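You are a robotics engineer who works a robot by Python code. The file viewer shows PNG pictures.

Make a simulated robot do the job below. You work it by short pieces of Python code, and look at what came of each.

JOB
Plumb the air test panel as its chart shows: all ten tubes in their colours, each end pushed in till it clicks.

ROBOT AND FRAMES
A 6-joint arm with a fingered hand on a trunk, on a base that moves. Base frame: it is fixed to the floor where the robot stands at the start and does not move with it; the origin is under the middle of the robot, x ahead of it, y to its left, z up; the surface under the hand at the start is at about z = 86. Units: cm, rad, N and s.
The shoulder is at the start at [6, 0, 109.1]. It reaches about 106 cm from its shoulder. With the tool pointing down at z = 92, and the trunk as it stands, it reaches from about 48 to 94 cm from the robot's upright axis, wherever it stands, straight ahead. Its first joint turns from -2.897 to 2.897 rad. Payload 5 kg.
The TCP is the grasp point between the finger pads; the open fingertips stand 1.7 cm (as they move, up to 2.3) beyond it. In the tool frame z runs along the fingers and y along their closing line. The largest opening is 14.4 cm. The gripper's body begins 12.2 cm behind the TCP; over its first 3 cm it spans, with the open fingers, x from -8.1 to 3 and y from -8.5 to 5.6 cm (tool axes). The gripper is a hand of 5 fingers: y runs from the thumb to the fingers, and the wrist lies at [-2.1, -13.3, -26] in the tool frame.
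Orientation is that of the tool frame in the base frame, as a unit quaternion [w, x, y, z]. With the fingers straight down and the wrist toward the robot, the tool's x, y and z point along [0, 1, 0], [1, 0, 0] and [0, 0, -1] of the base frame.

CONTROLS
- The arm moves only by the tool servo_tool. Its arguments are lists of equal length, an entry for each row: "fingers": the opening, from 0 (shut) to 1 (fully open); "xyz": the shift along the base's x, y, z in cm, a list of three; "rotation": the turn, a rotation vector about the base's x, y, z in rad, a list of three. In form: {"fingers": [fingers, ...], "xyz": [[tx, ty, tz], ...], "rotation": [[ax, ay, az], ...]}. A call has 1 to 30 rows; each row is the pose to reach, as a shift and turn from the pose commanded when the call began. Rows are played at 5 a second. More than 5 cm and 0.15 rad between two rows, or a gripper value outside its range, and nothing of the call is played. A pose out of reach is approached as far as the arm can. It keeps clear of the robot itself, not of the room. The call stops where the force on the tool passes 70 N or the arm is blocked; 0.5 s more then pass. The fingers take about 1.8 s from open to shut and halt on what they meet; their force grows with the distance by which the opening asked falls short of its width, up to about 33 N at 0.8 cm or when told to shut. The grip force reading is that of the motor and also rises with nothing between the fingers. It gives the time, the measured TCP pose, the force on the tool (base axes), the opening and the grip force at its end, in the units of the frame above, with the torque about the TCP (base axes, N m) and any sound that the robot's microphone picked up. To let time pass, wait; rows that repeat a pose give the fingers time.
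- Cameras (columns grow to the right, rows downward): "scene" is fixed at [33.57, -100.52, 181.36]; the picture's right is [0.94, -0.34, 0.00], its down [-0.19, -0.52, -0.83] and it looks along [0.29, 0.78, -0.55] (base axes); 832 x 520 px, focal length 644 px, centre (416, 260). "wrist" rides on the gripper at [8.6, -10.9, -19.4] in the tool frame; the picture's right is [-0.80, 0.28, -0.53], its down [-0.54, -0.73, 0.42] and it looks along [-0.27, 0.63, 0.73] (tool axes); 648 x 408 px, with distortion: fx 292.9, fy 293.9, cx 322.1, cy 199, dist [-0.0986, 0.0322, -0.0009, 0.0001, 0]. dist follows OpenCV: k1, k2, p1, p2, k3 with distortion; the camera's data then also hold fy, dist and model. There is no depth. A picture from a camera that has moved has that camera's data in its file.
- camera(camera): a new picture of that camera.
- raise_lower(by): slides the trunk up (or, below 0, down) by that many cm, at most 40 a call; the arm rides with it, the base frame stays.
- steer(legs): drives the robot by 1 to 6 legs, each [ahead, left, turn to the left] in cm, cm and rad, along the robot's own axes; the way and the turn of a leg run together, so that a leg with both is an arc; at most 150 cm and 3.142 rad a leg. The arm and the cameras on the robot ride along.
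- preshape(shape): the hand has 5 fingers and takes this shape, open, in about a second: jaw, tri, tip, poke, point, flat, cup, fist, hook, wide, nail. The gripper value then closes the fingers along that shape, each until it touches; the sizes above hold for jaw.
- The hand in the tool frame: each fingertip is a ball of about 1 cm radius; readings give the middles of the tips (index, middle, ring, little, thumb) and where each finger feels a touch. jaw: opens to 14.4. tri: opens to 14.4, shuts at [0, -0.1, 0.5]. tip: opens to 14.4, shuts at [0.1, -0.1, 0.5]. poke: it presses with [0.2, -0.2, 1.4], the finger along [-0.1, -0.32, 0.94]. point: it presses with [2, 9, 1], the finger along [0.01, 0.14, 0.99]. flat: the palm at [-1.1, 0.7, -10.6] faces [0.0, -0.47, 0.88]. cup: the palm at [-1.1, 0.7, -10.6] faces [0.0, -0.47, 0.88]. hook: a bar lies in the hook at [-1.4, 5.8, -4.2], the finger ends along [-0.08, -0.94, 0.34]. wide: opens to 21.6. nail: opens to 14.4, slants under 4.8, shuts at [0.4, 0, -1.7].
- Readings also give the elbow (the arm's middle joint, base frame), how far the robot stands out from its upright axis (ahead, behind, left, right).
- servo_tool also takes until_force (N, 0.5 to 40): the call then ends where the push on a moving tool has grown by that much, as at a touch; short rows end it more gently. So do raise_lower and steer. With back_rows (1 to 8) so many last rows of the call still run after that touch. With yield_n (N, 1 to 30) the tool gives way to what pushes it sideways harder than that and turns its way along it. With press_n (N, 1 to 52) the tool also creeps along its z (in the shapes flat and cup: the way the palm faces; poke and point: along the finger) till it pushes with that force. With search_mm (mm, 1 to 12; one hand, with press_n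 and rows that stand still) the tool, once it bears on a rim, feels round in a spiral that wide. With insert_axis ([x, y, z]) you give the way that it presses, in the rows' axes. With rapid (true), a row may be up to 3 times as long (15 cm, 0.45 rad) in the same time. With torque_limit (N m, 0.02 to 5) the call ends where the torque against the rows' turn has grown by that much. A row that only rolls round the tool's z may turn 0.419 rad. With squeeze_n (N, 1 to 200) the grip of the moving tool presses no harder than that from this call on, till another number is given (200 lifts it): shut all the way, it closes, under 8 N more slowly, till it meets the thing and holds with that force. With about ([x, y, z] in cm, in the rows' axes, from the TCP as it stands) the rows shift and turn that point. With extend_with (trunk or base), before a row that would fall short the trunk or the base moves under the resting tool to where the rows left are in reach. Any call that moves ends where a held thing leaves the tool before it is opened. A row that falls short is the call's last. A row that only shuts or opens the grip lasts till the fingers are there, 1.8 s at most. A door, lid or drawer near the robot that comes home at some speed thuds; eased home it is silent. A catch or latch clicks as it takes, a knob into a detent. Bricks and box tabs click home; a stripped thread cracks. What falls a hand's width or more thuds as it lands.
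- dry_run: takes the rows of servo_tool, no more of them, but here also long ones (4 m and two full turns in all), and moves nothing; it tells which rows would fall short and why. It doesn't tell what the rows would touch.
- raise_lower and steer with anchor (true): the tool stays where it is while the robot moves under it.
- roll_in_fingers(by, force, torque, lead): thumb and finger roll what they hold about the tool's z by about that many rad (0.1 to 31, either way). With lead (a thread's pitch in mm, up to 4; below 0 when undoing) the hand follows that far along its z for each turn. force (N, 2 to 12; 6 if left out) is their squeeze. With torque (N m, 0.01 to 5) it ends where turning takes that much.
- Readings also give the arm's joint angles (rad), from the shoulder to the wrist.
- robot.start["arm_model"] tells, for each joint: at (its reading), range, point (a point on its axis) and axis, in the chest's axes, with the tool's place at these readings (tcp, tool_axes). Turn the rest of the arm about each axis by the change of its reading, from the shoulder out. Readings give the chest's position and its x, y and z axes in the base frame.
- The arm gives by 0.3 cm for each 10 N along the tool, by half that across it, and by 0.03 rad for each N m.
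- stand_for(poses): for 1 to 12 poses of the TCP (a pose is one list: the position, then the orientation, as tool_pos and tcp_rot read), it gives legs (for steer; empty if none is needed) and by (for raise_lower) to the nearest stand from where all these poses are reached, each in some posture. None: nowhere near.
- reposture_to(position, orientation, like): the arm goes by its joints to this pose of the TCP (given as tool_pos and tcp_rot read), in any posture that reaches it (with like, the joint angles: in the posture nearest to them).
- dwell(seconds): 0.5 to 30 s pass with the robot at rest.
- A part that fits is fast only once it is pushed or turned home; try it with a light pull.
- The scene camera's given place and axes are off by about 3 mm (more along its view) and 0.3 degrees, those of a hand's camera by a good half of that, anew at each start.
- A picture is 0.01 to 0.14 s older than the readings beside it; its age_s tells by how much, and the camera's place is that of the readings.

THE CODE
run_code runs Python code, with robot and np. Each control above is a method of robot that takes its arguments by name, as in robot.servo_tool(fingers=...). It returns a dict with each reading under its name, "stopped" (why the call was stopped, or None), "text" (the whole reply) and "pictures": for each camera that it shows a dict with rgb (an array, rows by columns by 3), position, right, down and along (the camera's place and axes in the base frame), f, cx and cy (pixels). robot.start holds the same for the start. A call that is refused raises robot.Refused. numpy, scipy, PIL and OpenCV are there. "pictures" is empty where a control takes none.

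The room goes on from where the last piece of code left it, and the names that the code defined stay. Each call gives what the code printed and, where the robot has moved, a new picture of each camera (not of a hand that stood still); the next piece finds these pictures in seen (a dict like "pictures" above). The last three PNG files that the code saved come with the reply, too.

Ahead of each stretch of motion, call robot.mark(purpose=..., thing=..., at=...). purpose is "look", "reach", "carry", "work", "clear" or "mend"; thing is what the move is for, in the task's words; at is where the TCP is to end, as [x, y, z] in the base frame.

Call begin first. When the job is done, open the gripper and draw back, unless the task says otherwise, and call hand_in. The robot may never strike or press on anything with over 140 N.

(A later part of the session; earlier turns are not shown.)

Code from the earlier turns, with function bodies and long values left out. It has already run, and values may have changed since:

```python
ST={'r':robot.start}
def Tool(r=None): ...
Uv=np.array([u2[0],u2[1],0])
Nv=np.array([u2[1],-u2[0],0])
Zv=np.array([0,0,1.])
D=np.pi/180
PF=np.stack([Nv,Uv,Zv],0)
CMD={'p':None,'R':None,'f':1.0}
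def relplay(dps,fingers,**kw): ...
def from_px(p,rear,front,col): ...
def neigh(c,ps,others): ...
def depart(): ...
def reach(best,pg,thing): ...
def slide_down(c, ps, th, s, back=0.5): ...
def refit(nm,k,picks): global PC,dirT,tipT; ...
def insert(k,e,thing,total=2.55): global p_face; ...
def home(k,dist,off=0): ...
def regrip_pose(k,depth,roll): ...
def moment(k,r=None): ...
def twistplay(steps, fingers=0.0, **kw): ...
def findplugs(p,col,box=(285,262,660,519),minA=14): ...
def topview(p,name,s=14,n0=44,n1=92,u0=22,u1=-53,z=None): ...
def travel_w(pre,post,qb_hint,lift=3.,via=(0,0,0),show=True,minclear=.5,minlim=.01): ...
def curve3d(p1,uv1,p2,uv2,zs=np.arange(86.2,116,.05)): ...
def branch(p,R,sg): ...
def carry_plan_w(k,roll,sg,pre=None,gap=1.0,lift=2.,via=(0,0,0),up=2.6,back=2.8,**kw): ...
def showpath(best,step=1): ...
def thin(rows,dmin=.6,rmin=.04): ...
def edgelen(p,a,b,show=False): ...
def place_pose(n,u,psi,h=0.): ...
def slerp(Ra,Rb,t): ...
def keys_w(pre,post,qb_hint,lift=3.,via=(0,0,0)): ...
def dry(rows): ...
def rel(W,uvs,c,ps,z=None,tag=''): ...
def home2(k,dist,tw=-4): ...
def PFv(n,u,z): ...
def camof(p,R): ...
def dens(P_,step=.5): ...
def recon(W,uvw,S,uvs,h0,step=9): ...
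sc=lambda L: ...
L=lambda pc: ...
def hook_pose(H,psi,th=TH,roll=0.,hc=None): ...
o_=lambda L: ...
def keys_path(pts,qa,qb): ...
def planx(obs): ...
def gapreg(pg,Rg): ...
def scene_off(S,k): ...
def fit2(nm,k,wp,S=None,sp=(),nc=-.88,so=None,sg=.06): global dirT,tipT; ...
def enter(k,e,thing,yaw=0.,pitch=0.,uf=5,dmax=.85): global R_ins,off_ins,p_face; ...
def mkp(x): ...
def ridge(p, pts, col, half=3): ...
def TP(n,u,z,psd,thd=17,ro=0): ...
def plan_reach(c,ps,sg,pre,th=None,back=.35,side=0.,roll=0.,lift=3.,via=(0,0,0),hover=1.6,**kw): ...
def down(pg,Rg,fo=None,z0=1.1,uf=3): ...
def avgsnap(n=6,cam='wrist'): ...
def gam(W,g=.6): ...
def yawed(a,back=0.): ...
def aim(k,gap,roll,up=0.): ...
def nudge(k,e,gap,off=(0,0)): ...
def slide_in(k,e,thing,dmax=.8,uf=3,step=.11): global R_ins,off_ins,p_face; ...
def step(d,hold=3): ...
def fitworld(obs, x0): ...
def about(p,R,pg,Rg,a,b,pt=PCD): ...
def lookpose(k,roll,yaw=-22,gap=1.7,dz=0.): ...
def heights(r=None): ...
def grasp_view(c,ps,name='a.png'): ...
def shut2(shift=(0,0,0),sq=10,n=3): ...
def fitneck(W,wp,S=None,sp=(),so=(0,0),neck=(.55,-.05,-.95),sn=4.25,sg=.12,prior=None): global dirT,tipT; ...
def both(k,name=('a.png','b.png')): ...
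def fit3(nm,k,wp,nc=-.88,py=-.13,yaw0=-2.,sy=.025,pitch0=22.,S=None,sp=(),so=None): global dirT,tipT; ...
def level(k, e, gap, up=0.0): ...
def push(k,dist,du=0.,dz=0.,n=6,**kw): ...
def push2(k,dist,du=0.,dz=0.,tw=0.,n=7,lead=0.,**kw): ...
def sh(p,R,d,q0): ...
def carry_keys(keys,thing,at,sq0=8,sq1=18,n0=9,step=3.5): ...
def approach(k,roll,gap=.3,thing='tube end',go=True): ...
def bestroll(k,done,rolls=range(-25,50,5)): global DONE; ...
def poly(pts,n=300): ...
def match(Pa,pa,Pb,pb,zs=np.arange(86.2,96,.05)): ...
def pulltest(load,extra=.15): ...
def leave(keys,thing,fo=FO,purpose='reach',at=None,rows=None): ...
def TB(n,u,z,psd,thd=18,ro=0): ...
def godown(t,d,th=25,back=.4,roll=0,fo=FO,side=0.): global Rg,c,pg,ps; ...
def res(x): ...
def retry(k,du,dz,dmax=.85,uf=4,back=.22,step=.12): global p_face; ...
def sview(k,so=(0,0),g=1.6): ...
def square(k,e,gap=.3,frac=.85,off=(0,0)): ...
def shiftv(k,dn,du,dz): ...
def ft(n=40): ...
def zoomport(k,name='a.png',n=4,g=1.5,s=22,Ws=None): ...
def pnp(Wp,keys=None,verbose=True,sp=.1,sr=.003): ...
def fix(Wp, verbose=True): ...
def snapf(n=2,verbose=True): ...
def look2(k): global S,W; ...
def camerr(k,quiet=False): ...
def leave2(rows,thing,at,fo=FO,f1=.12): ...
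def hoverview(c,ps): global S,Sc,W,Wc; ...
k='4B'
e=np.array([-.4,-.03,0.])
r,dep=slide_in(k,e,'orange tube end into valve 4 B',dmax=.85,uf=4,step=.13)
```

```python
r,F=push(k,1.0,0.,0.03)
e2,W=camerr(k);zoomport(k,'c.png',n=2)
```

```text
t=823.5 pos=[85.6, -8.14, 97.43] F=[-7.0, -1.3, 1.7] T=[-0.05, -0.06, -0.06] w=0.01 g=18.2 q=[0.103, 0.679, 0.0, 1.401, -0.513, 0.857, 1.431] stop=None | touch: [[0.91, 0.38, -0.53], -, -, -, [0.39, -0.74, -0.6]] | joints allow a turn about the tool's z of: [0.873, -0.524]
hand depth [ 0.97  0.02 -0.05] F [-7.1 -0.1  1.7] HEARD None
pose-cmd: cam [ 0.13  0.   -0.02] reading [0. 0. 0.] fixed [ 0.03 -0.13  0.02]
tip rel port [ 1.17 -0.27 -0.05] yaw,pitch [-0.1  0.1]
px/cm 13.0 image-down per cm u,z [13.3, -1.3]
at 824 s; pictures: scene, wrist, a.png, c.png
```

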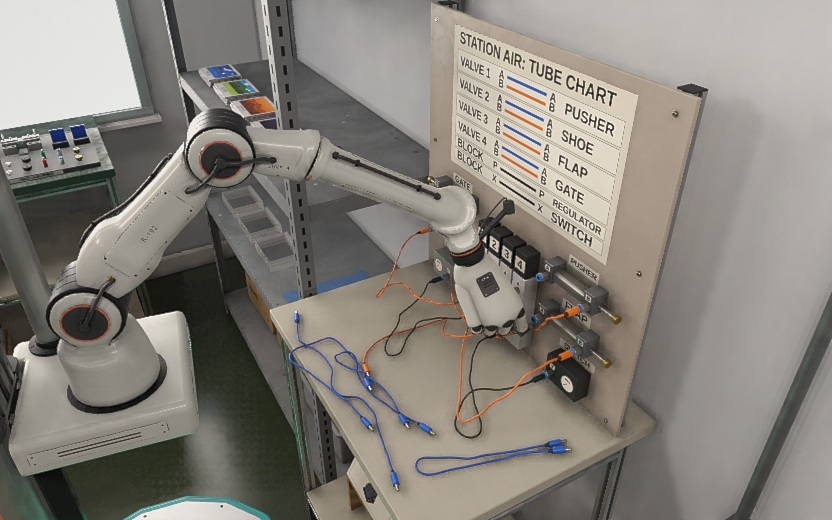

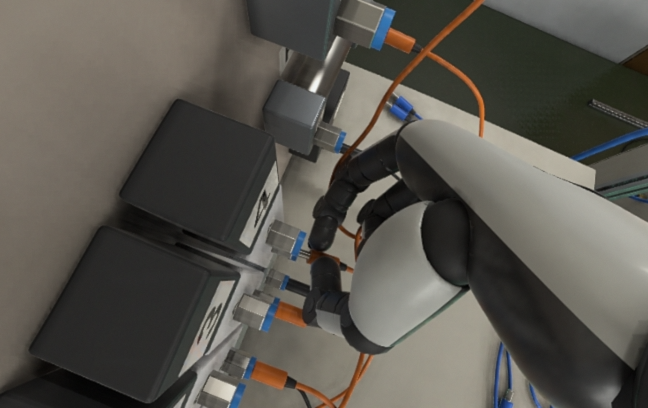

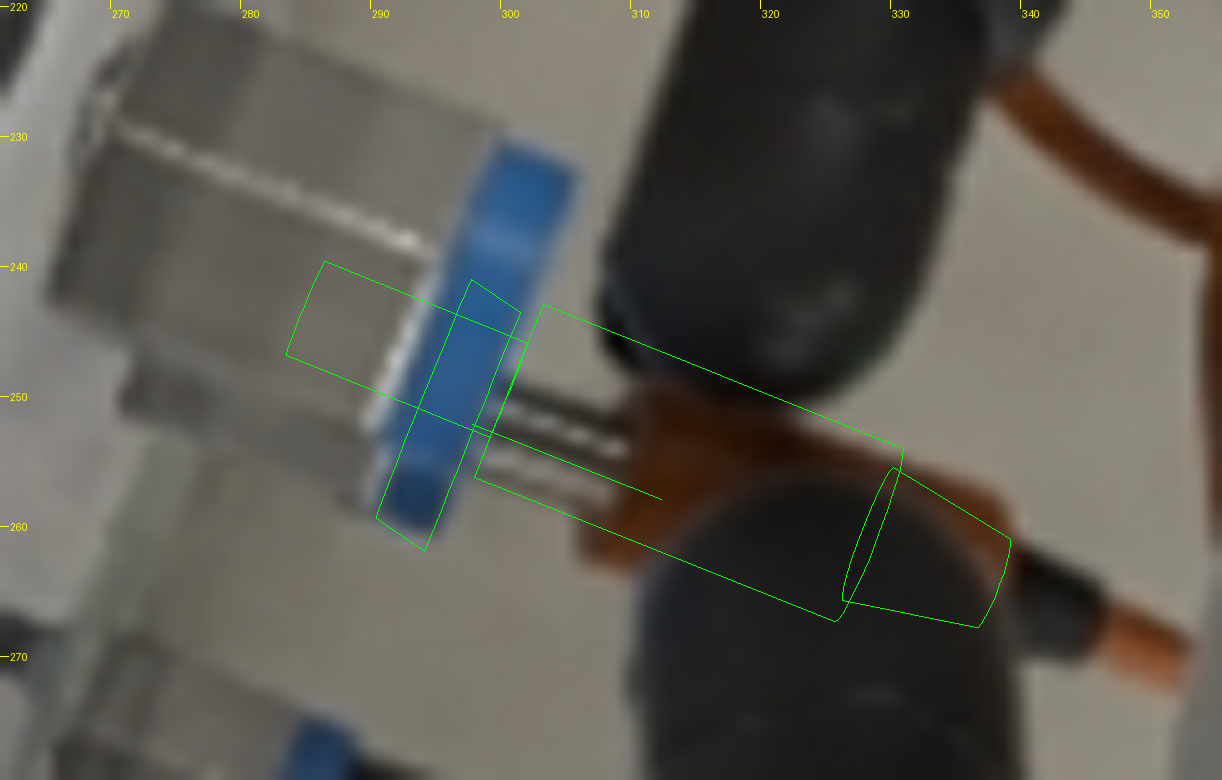

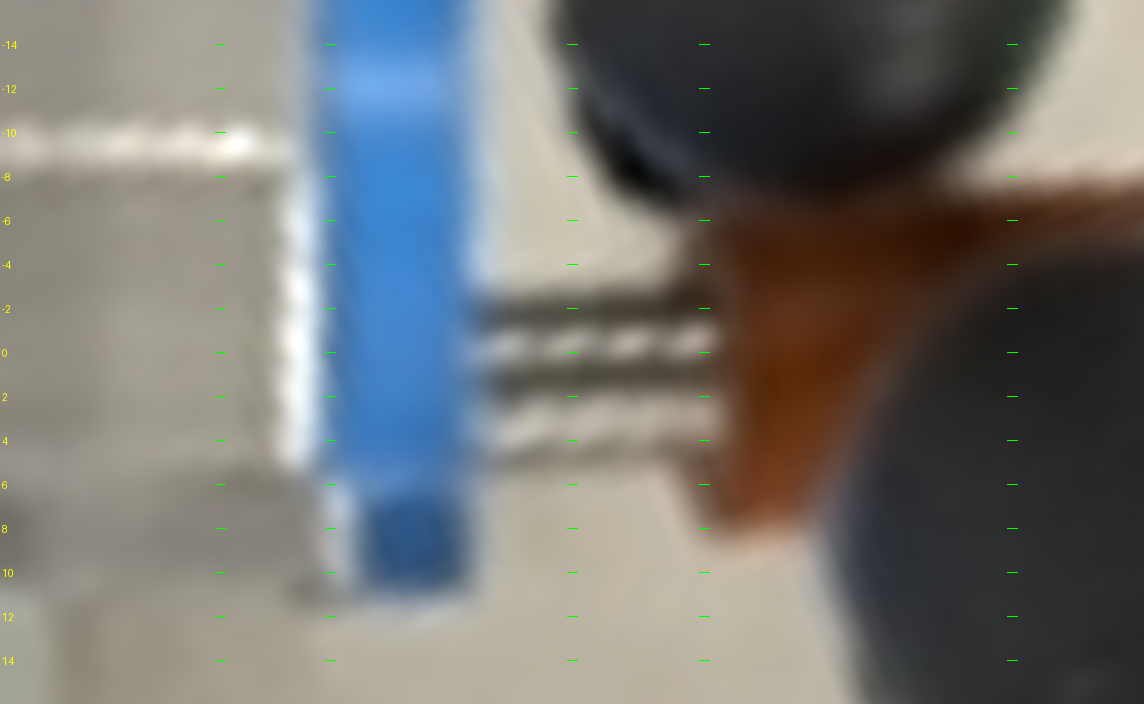

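```python
robot.mark(purpose='mend',thing='grip on orange tube end at valve 4 B',at=(Tool()[0]-.9*Nv-.4*Zv).tolist())
CMD['p']=None
dn=np.cos(22*D)*-Zv+np.sin(22*D)*Uv
r=relplay([-.12*Nv+.04*dn,-.2*Nv+.1*dn,-.25*Nv+.16*dn,-.25*Nv+.2*dn,-.25*Nv+.2*dn],0.0,squeeze_n=2.5)
print(r['fingertips'],(PF@r['ft_force']).round(1),r.get('mean force'))
e2,W=camerr(k);zoomport(k,'c.png',n=2)
```

```text
t=825.0 pos=[85.65, -8.1, 97.27] F=[-1.3, -0.1, 2.6] T=[-0.04, -0.04, 0.03] w=0.01 g=2.9 q=[0.101, 0.675, 0.0, 1.408, -0.513, 0.848, 1.436] stop=None | touch: [[0.11, 0.45, -0.81], -, -, -, [-0.06, -0.65, -0.85]] | joints allow a turn about the tool's z of: [0.873, -0.524]
[[0.47, 1.02, -1.38], [-1.28, -0.56, -7.7], [-3.65, -0.77, -8.63], [-5.24, -0.96, -9.46], [0.11, -1.54, -1.68]] [-1.3  0.1  2.6] None
pose-cmd: cam [-0.03 -0.01  0.09] reading [0. 0. 0.] fixed [ 0.02 -0.05  0.05]
tip rel port [ 1.21 -0.15 -0.18] yaw,pitch [-0.   0.3]
px/cm 13.1 image-down per cm u,z [13.3, -1.3]
at 825 s; pictures: scene, wrist, a.png, c.png
```

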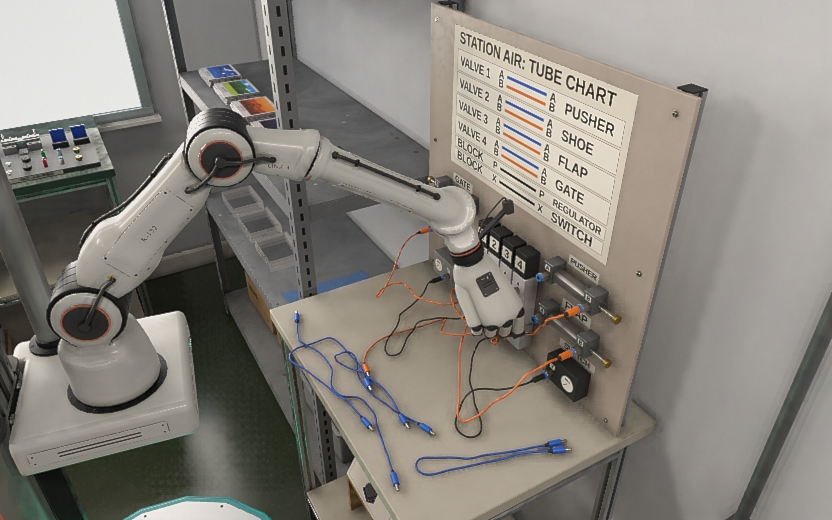

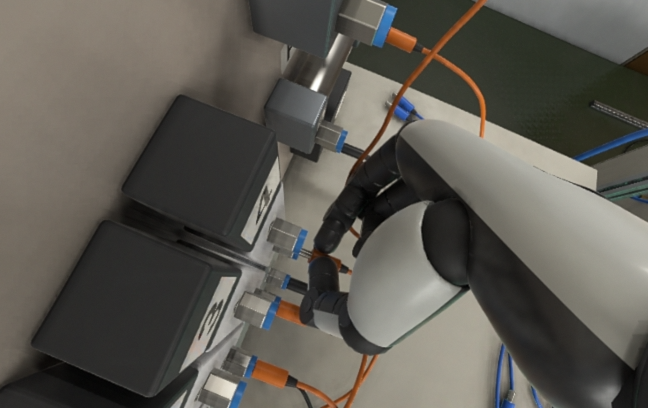

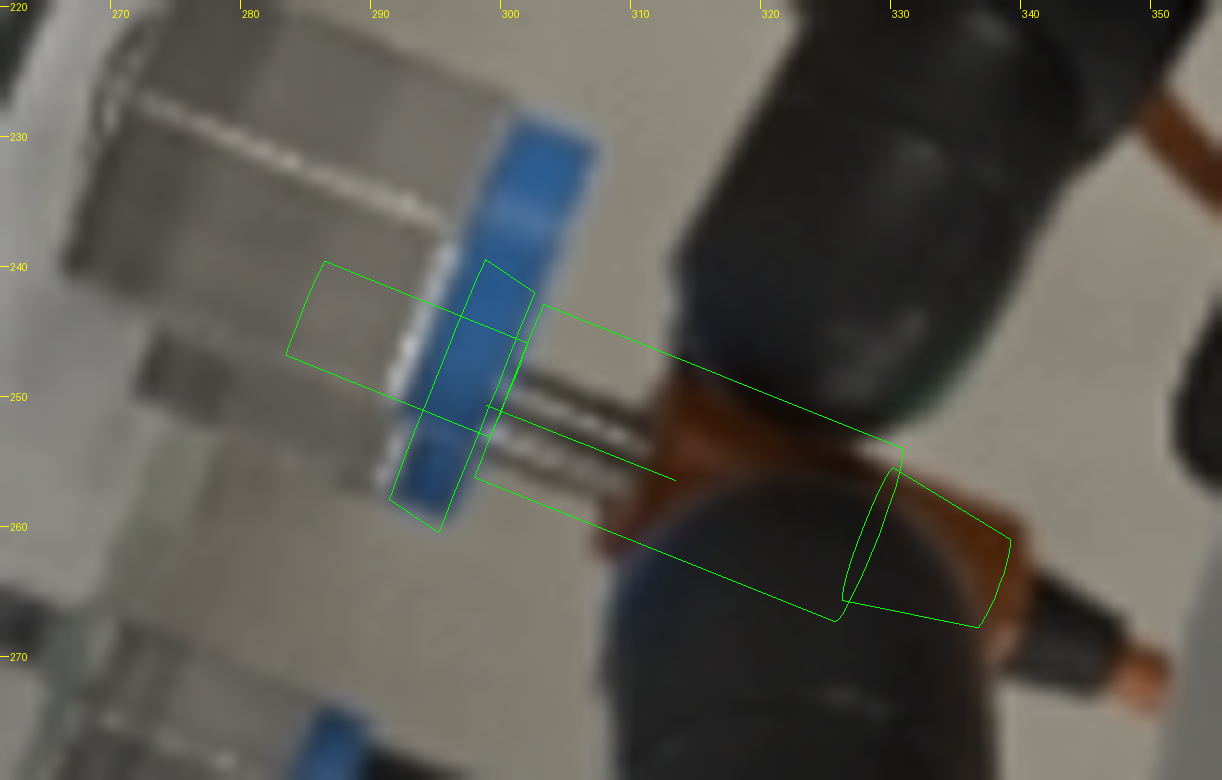

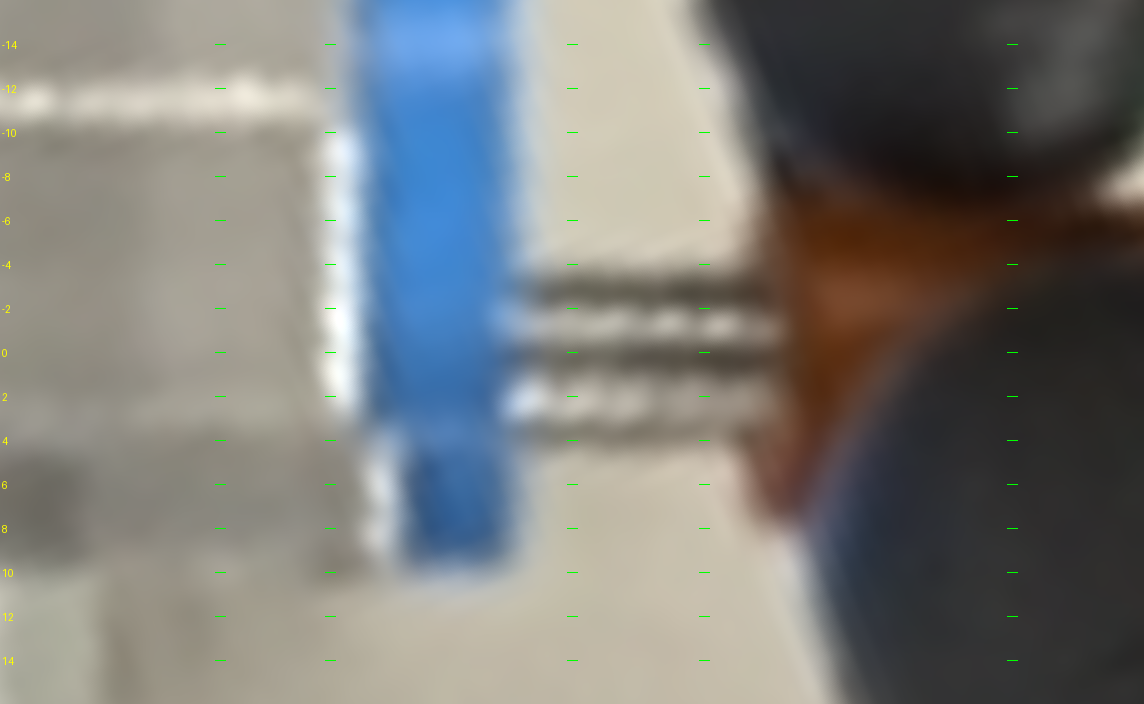

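```python
r=relplay([-.1*Nv+.08*dn,-.25*Nv+.14*dn,-.4*Nv+.18*dn,-.45*Nv+.2*dn],0.0,squeeze_n=1.5)
print(r['fingertips'],(PF@r['ft_force']).round(1),r.get('mean force'))
e2,W=camerr(k);zoomport(k,'c.png',n=2)
```

```text
t=825.9 pos=[85.36, -8.03, 97.23] F=[2.5, -1.6, 1.9] T=[0.01, 0.02, 0.04] w=0.02 g=1.3 q=[0.101, 0.667, 0.0, 1.426, -0.513, 0.836, 1.443] stop=None | touch: [[0.1, 0.35, -0.77], -, -, -, [0.17, -0.72, -0.9]] | joints allow a turn about the tool's z of: [1.047, -0.524]
[[0.46, 1.07, -1.43], [-1.25, -0.51, -7.25], [-3.64, -0.88, -8.42], [-5.12, -1.19, -9.17], [0.34, -1.42, -1.68]] [ 2.2 -2.   1.9] None
pose-cmd: cam [ 0.03 -0.07 -0.05] reading [0. 0. 0.] fixed [ 0.   -0.1  -0.03]
tip rel port [ 0.92 -0.08 -0.3 ] yaw,pitch [0.1 0.3]
px/cm 13.2 image-down per cm u,z [13.4, -1.4]
at 826 s; pictures: scene, wrist, a.png, c.png
```

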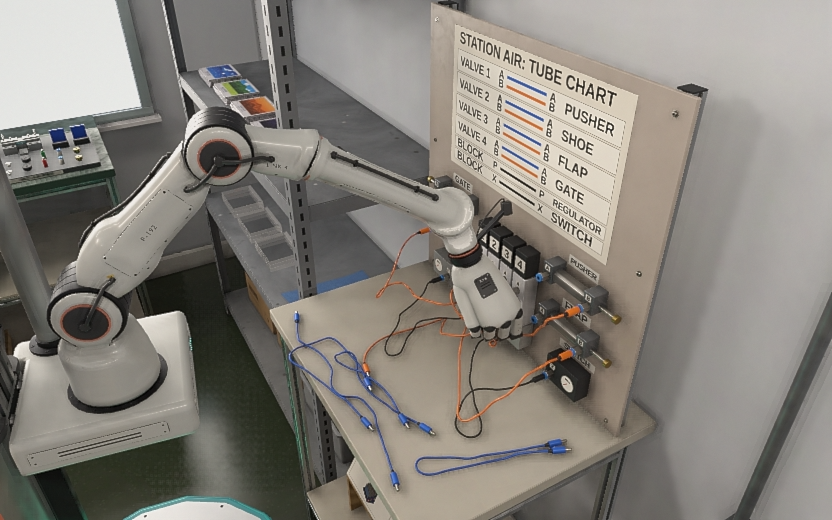

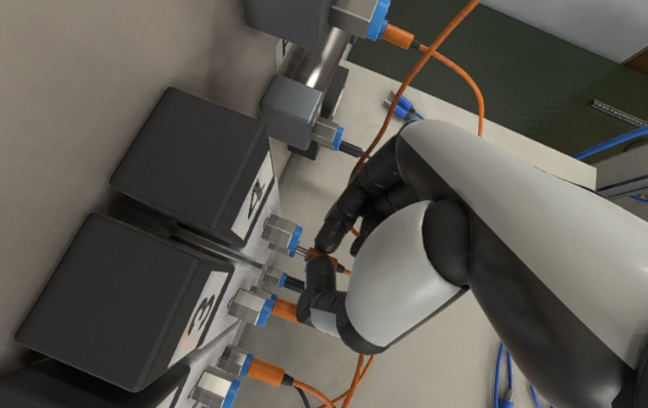

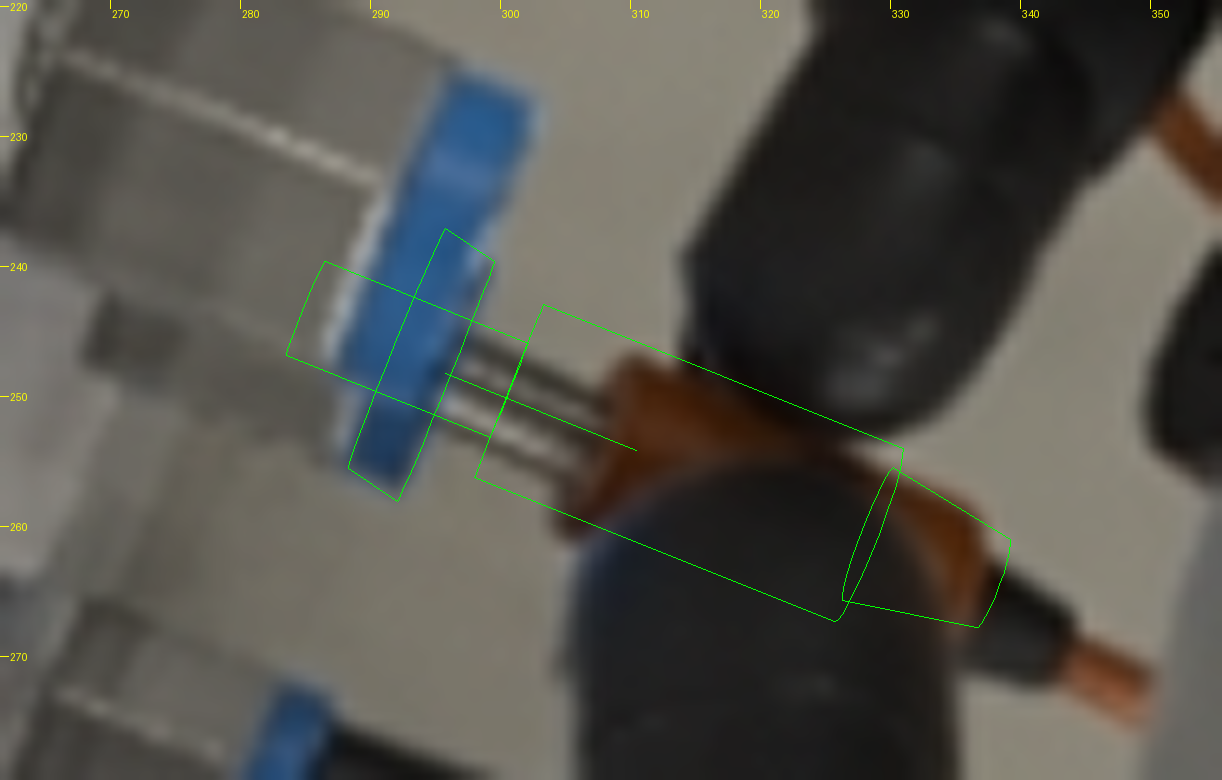

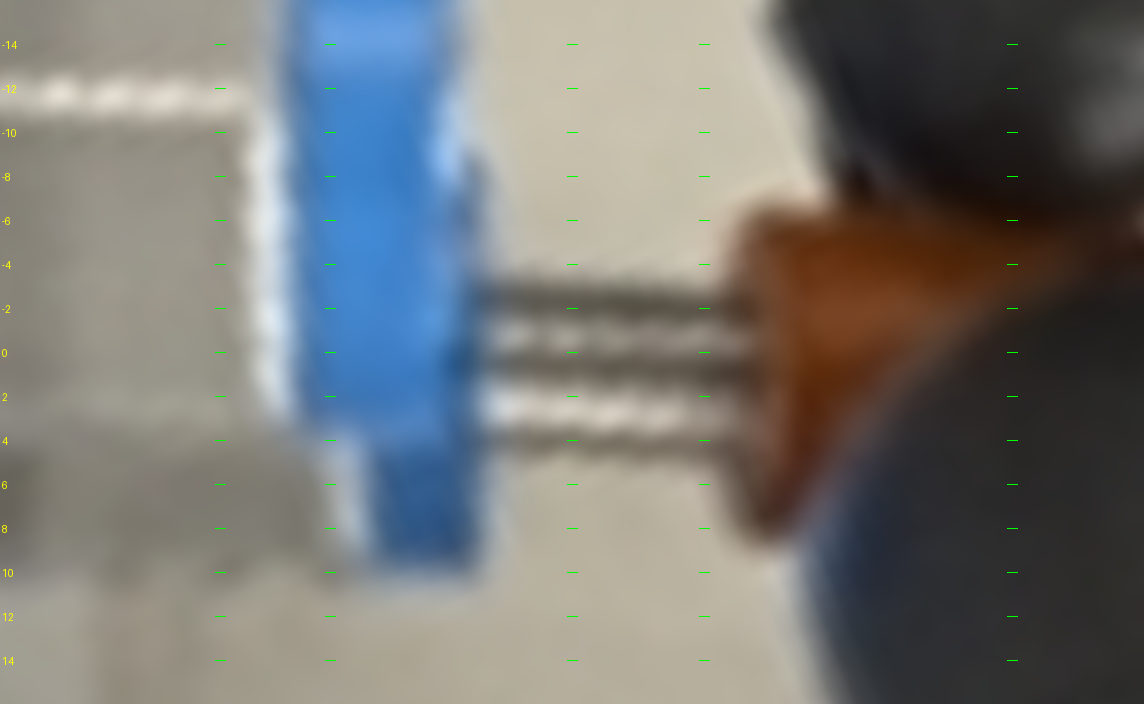

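```python
r=relplay([-.05*Zv,-.12*Zv-.03*Uv,-.2*Zv-.05*Uv-.1*Nv,-.26*Zv-.05*Uv-.3*Nv,-.3*Zv-.05*Uv-.45*Nv,-.3*Zv-.05*Uv-.48*Nv],0.06)
print(r['fingertips'],(PF@r['ft_force']).round(1),r.get('mean force'))
e2,W=camerr(k);zoomport(k,'c.png',n=2)
```

```text
t=827.8 pos=[84.63, -8.14, 96.86] F=[0.8, 0.5, 0.8] T=[-0.01, 0.02, 0.0] w=0.88 g=0.1 q=[0.103, 0.658, 0.0, 1.452, -0.513, 0.819, 1.452] stop=None | touch: [-, -, -, -, [0.23, -0.58, -1.31]] | joints allow a turn about the tool's z of: [1.047, -0.524]
[[0.42, 1.51, -1.51], [-1.3, -0.51, -6.71], [-3.55, -0.99, -7.87], [-5.19, -1.14, -8.83], [0.3, -1.54, -1.75]] [0.9 0.4 0.8] None
pose-cmd: cam [ 0.18 -0.12 -0.01] reading [0. 0. 0.] fixed [ 0.12 -0.05 -0.08]
tip rel port [ 0.3  -0.03 -0.72] yaw,pitch [0.  0.2]
px/cm 13.4 image-down per cm u,z [13.6, -1.4]
at 828 s; pictures: scene, wrist, a.png, c.png
```

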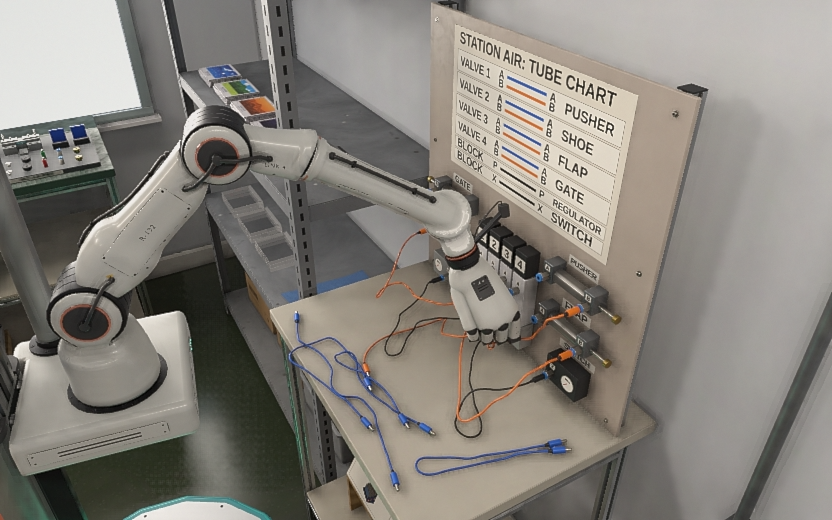

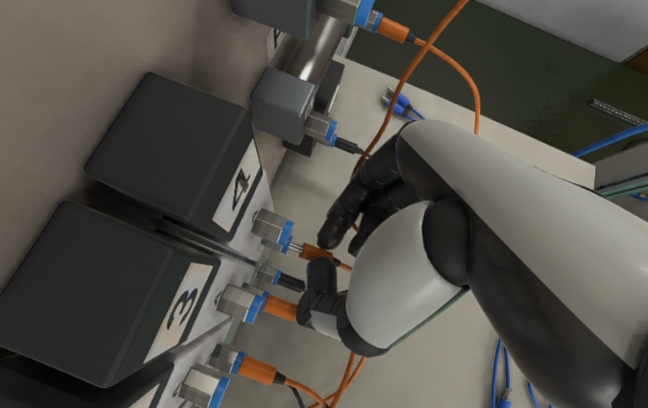

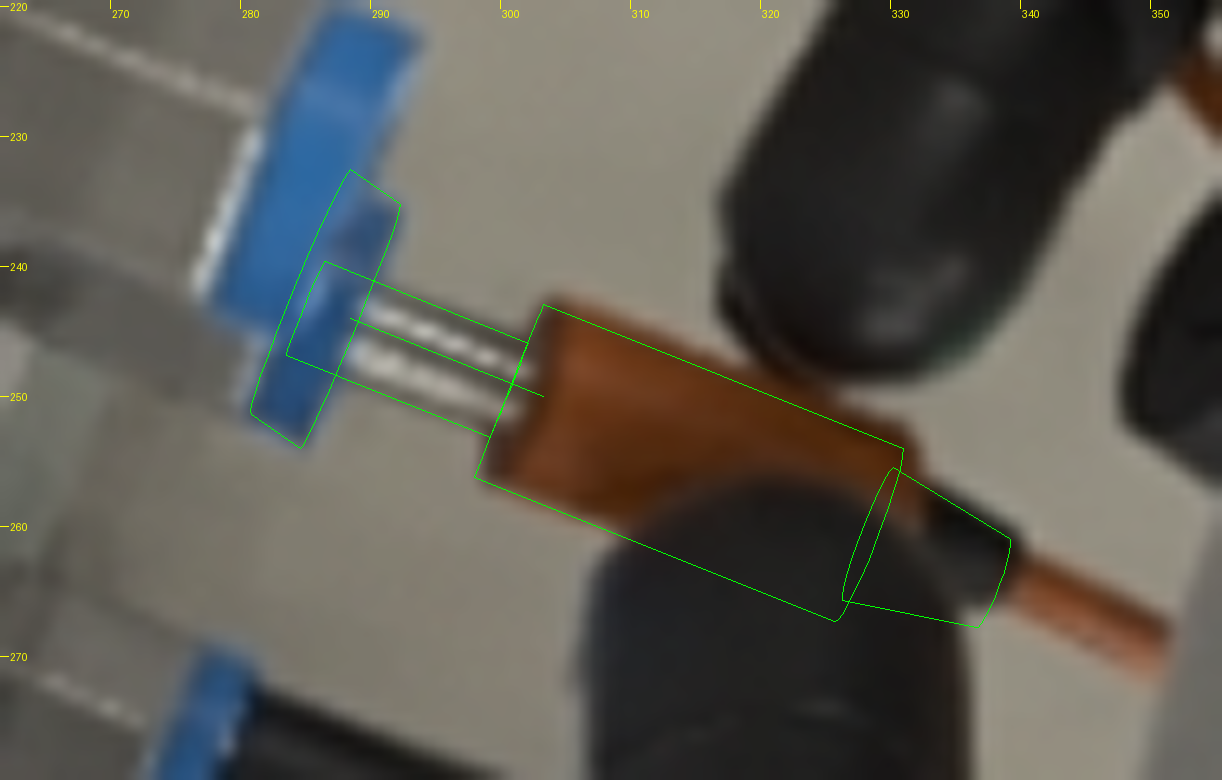

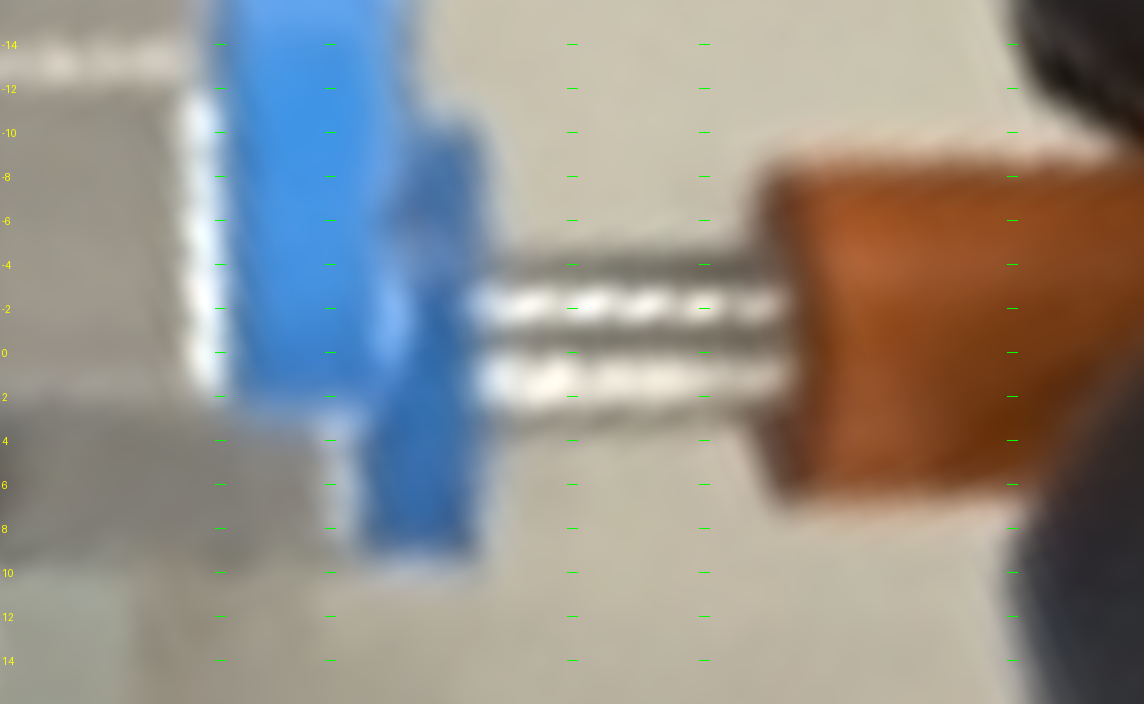

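```python
r=relplay([-.02*Zv+.03*Nv,-.04*Zv+.05*Nv,-.04*Zv+.06*Nv],0.0,squeeze_n=4)
print(r['fingertips'])
if r['grip_force']>1.5:
    r=relplay([.12*Zv+.04*Nv,.3*Zv+.1*Nv,.48*Zv+.15*Nv-.02*Uv,.6*Zv+.2*Nv-.03*Uv,.62*Zv+.2*Nv-.03*Uv],0.0)
print(r['fingertips'],(PF@r['ft_force']).round(1),r.get('mean force'))
e2,W=camerr(k);zoomport(k,'c.png',n=2)
```

```text
t=829.3 pos=[84.73, -8.06, 96.75] F=[0.0, -0.1, 1.0] T=[-0.02, -0.07, -0.02] w=0.46 g=3.6 q=[0.105, 0.658, 0.0, 1.454, -0.513, 0.817, 1.454] stop=None | touch: [[0.24, 0.39, -0.98], -, -, -, [0.37, -0.71, -1.31]] | joints allow a turn about the tool's z of: [1.047, -0.524]
[[0.52, 1.27, -1.51], [-1.22, -0.42, -7.81], [-3.46, -1.0, -8.83], [-5.14, -0.96, -9.59], [0.35, -1.57, -1.76]]
t=830.4 pos=[85.03, -8.13, 97.32] F=[-1.8, 1.0, -1.0] T=[-0.01, -0.03, -0.02] w=0.42 g=3.9 q=[0.103, 0.656, 0.0, 1.44, -0.511, 0.834, 1.442] stop=None | touch: [[0.0, 0.36, -0.82], -, -, -, [0.01, -0.6, -0.92]] | joints allow a turn about the tool's z of: [1.047, -0.524]
[[0.52, 1.27, -1.51], [-1.22, -0.42, -7.81], [-3.48, -0.83, -8.93], [-5.14, -0.96, -9.59], [0.25, -1.41, -1.81]] [-1.6  1.3 -1. ] None
pose-cmd: cam [ 0.02 -0.02  0.13] reading [0. 0. 0.] fixed [-0.08 -0.07 -0.02]
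tip rel port [ 0.49 -0.1  -0.2 ] yaw,pitch [-0.   0.1]
px/cm 13.0 image-down per cm u,z [13.2, -1.3]
at 830 s; pictures: scene, wrist, a.png, c.png
```

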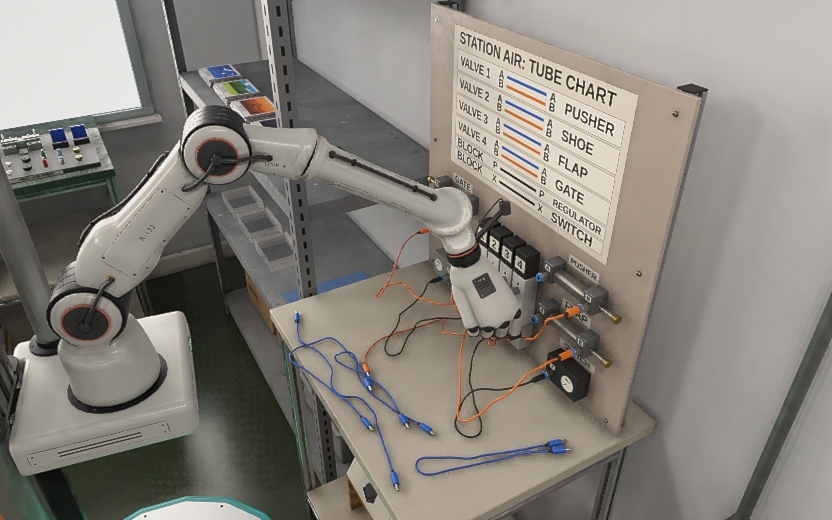

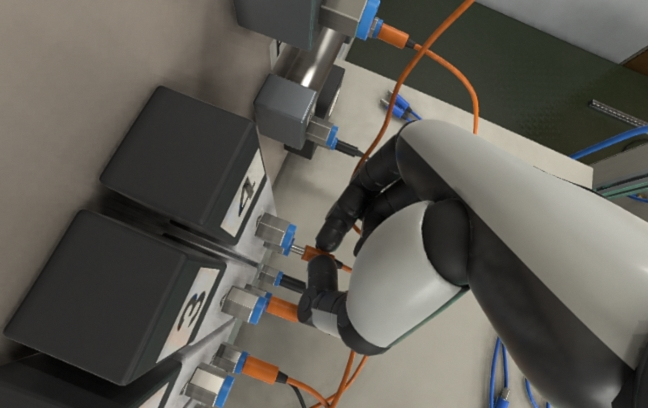

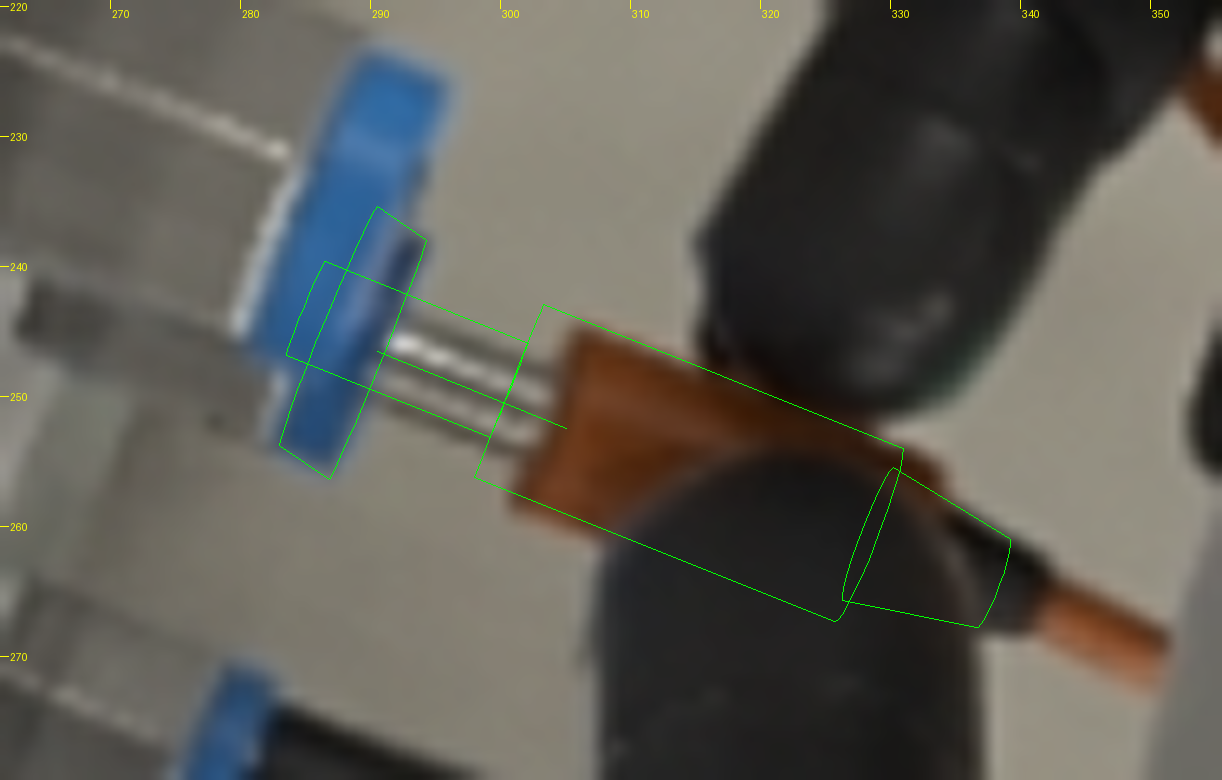

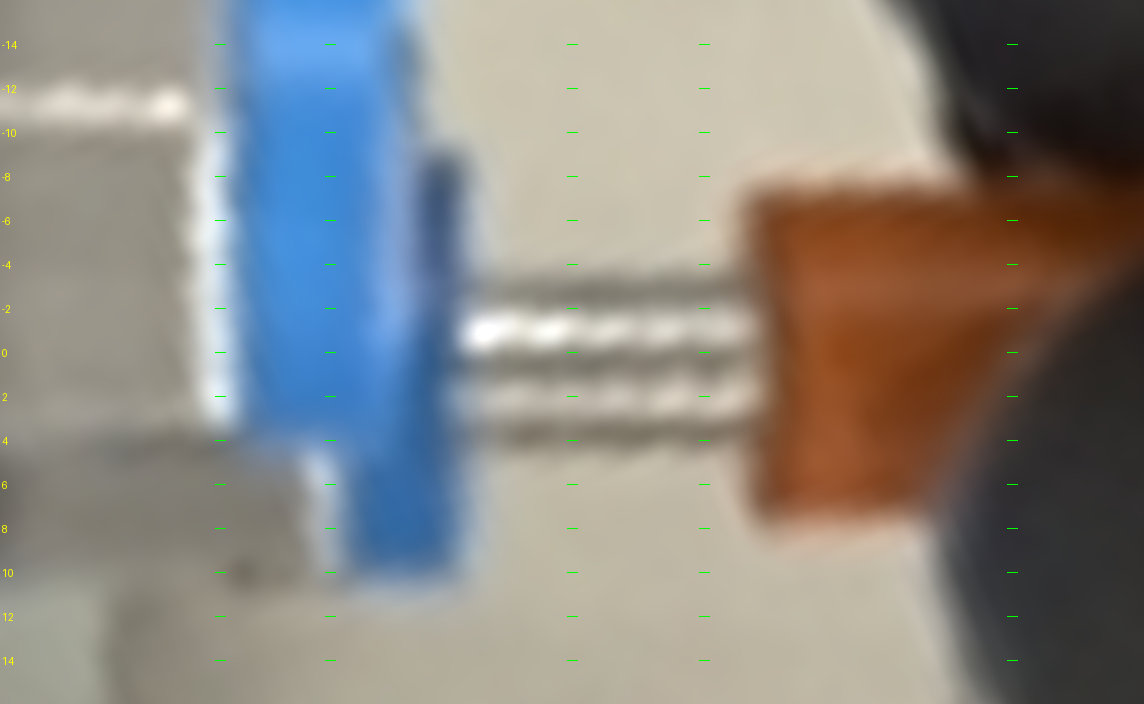

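```python
robot.mark(purpose='work',thing='orange tube end into valve 4 B',at=(Tool()[0]+1.2*Nv).tolist())
r=relplay([s*Nv+.03*min(1,s*3)*Uv for s in (.02,.05,.1,.25,.45,.65,.7)],0.0,squeeze_n=18)
print(r['fingertips'],(PF@r['ft_force']).round(1),r.get('heard'))
e2,W=camerr(k);zoomport(k,'c.png',n=2)
```

```text
t=832.1 pos=[85.5, -8.01, 97.34] F=[-7.5, 0.3, 0.2] T=[0.04, -0.05, -0.05] w=0.17 g=18.1 q=[0.101, 0.672, 0.0, 1.414, -0.513, 0.848, 1.436] stop=None | touch: [[0.12, 0.54, -0.78], -, -, -, [0.05, -0.62, -0.89]] | joints allow a turn about the tool's z of: [0.873, -0.524]
[[0.66, 1.08, -1.49], [-1.23, -0.29, -8.3], [-3.59, -0.56, -9.35], [-5.29, -0.83, -9.98], [-0.04, -1.28, -1.83]] [-7.3  1.5  0.2] None
pose-cmd: cam [-0.06 -0.01  0.12] reading [0. 0. 0.] fixed [-0.04 -0.11  0.06]
tip rel port [ 1.02 -0.11 -0.11] yaw,pitch [-0.1  0.1]
px/cm 13.0 image-down per cm u,z [13.2, -1.3]
at 832 s; pictures: scene, wrist, a.png, c.png
```

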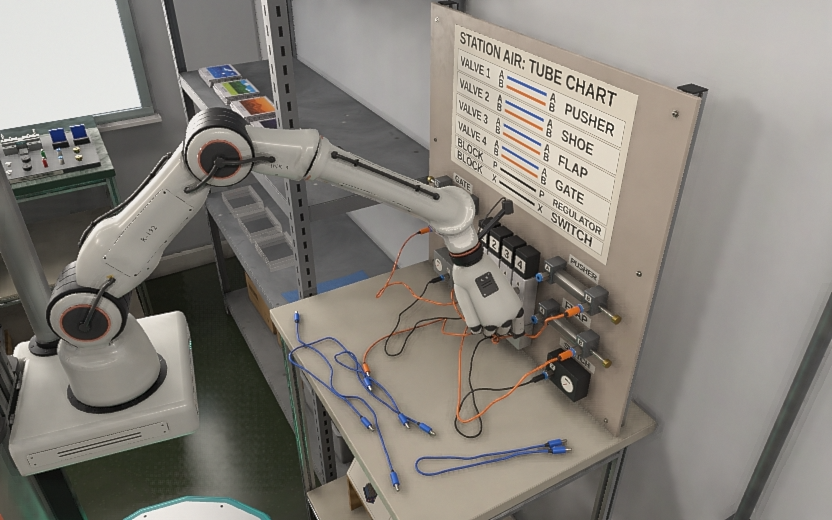

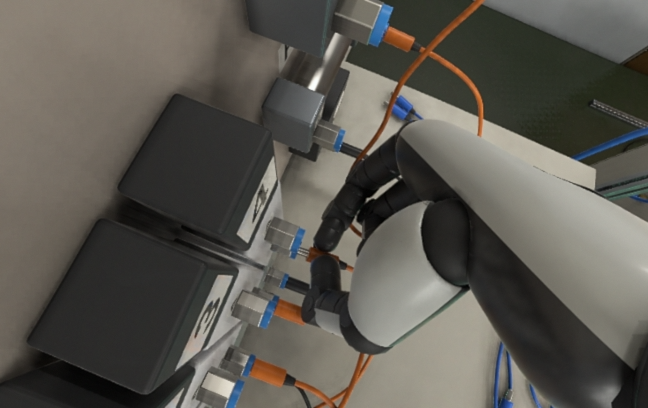

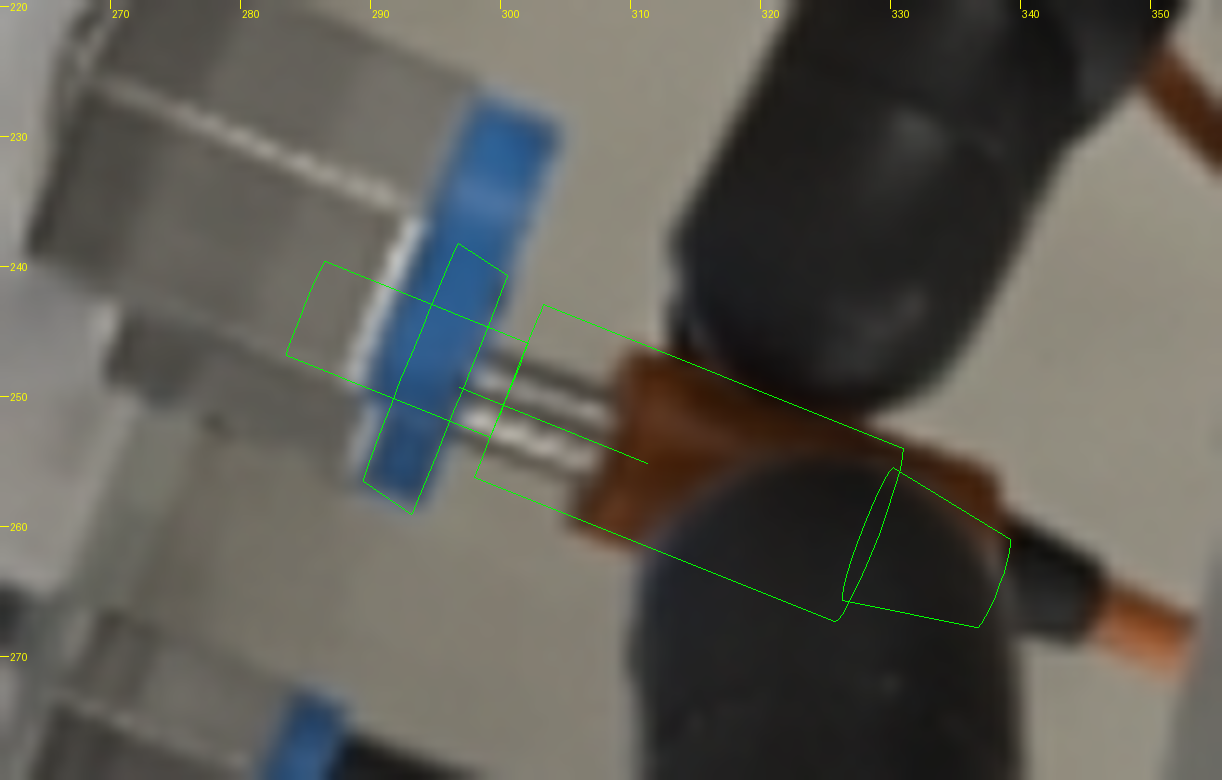

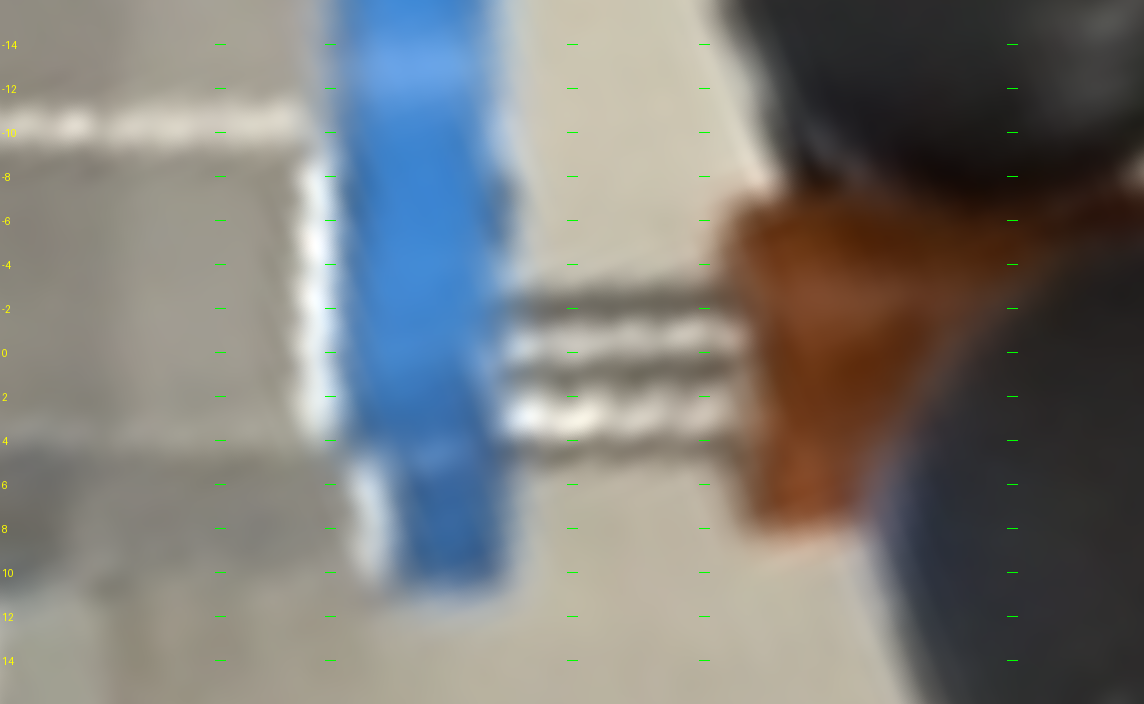

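```python
r,F=push2(k,1.45,du=.1,dz=.07,tw=-3,lead=.2,squeeze_n=200)
print(r['fingertips'])
e2,W=camerr(k);zoomport(k,'c.png',n=2)
```

```text
t=834.1 pos=[86.21, -7.71, 97.42] F=[-24.7, -0.7, 3.8] T=[0.0, -0.19, -0.1] w=0.1 g=33.3 q=[0.084, 0.716, 0.0, 1.333, -0.555, 0.941, 1.473] stop=None | touch: [[0.08, 0.54, -0.85], -, -, -, [-0.09, -0.49, -0.98]] | joints allow a turn about the tool's z of: [0.873, -0.698]
hand depth [ 1.64  0.34 -0.06] F [-24.5   3.4   3.8] HEARD None
[[0.46, 1.07, -1.39], [-1.23, -0.29, -8.3], [-3.59, -0.56, -9.35], [-5.29, -0.83, -9.98], [-0.43, -1.25, -1.88]]
pose-cmd: cam [-0.01 -0.19 -0.12] reading [0. 0. 0.] fixed [ 0.04 -0.17 -0.01]
tip rel port [ 1.85 -0.14 -0.17] yaw,pitch [-3.2 -1.2]
px/cm 13.0 image-down per cm u,z [13.3, -1.3]
at 834 s; pictures: scene, wrist, a.png, c.png
```

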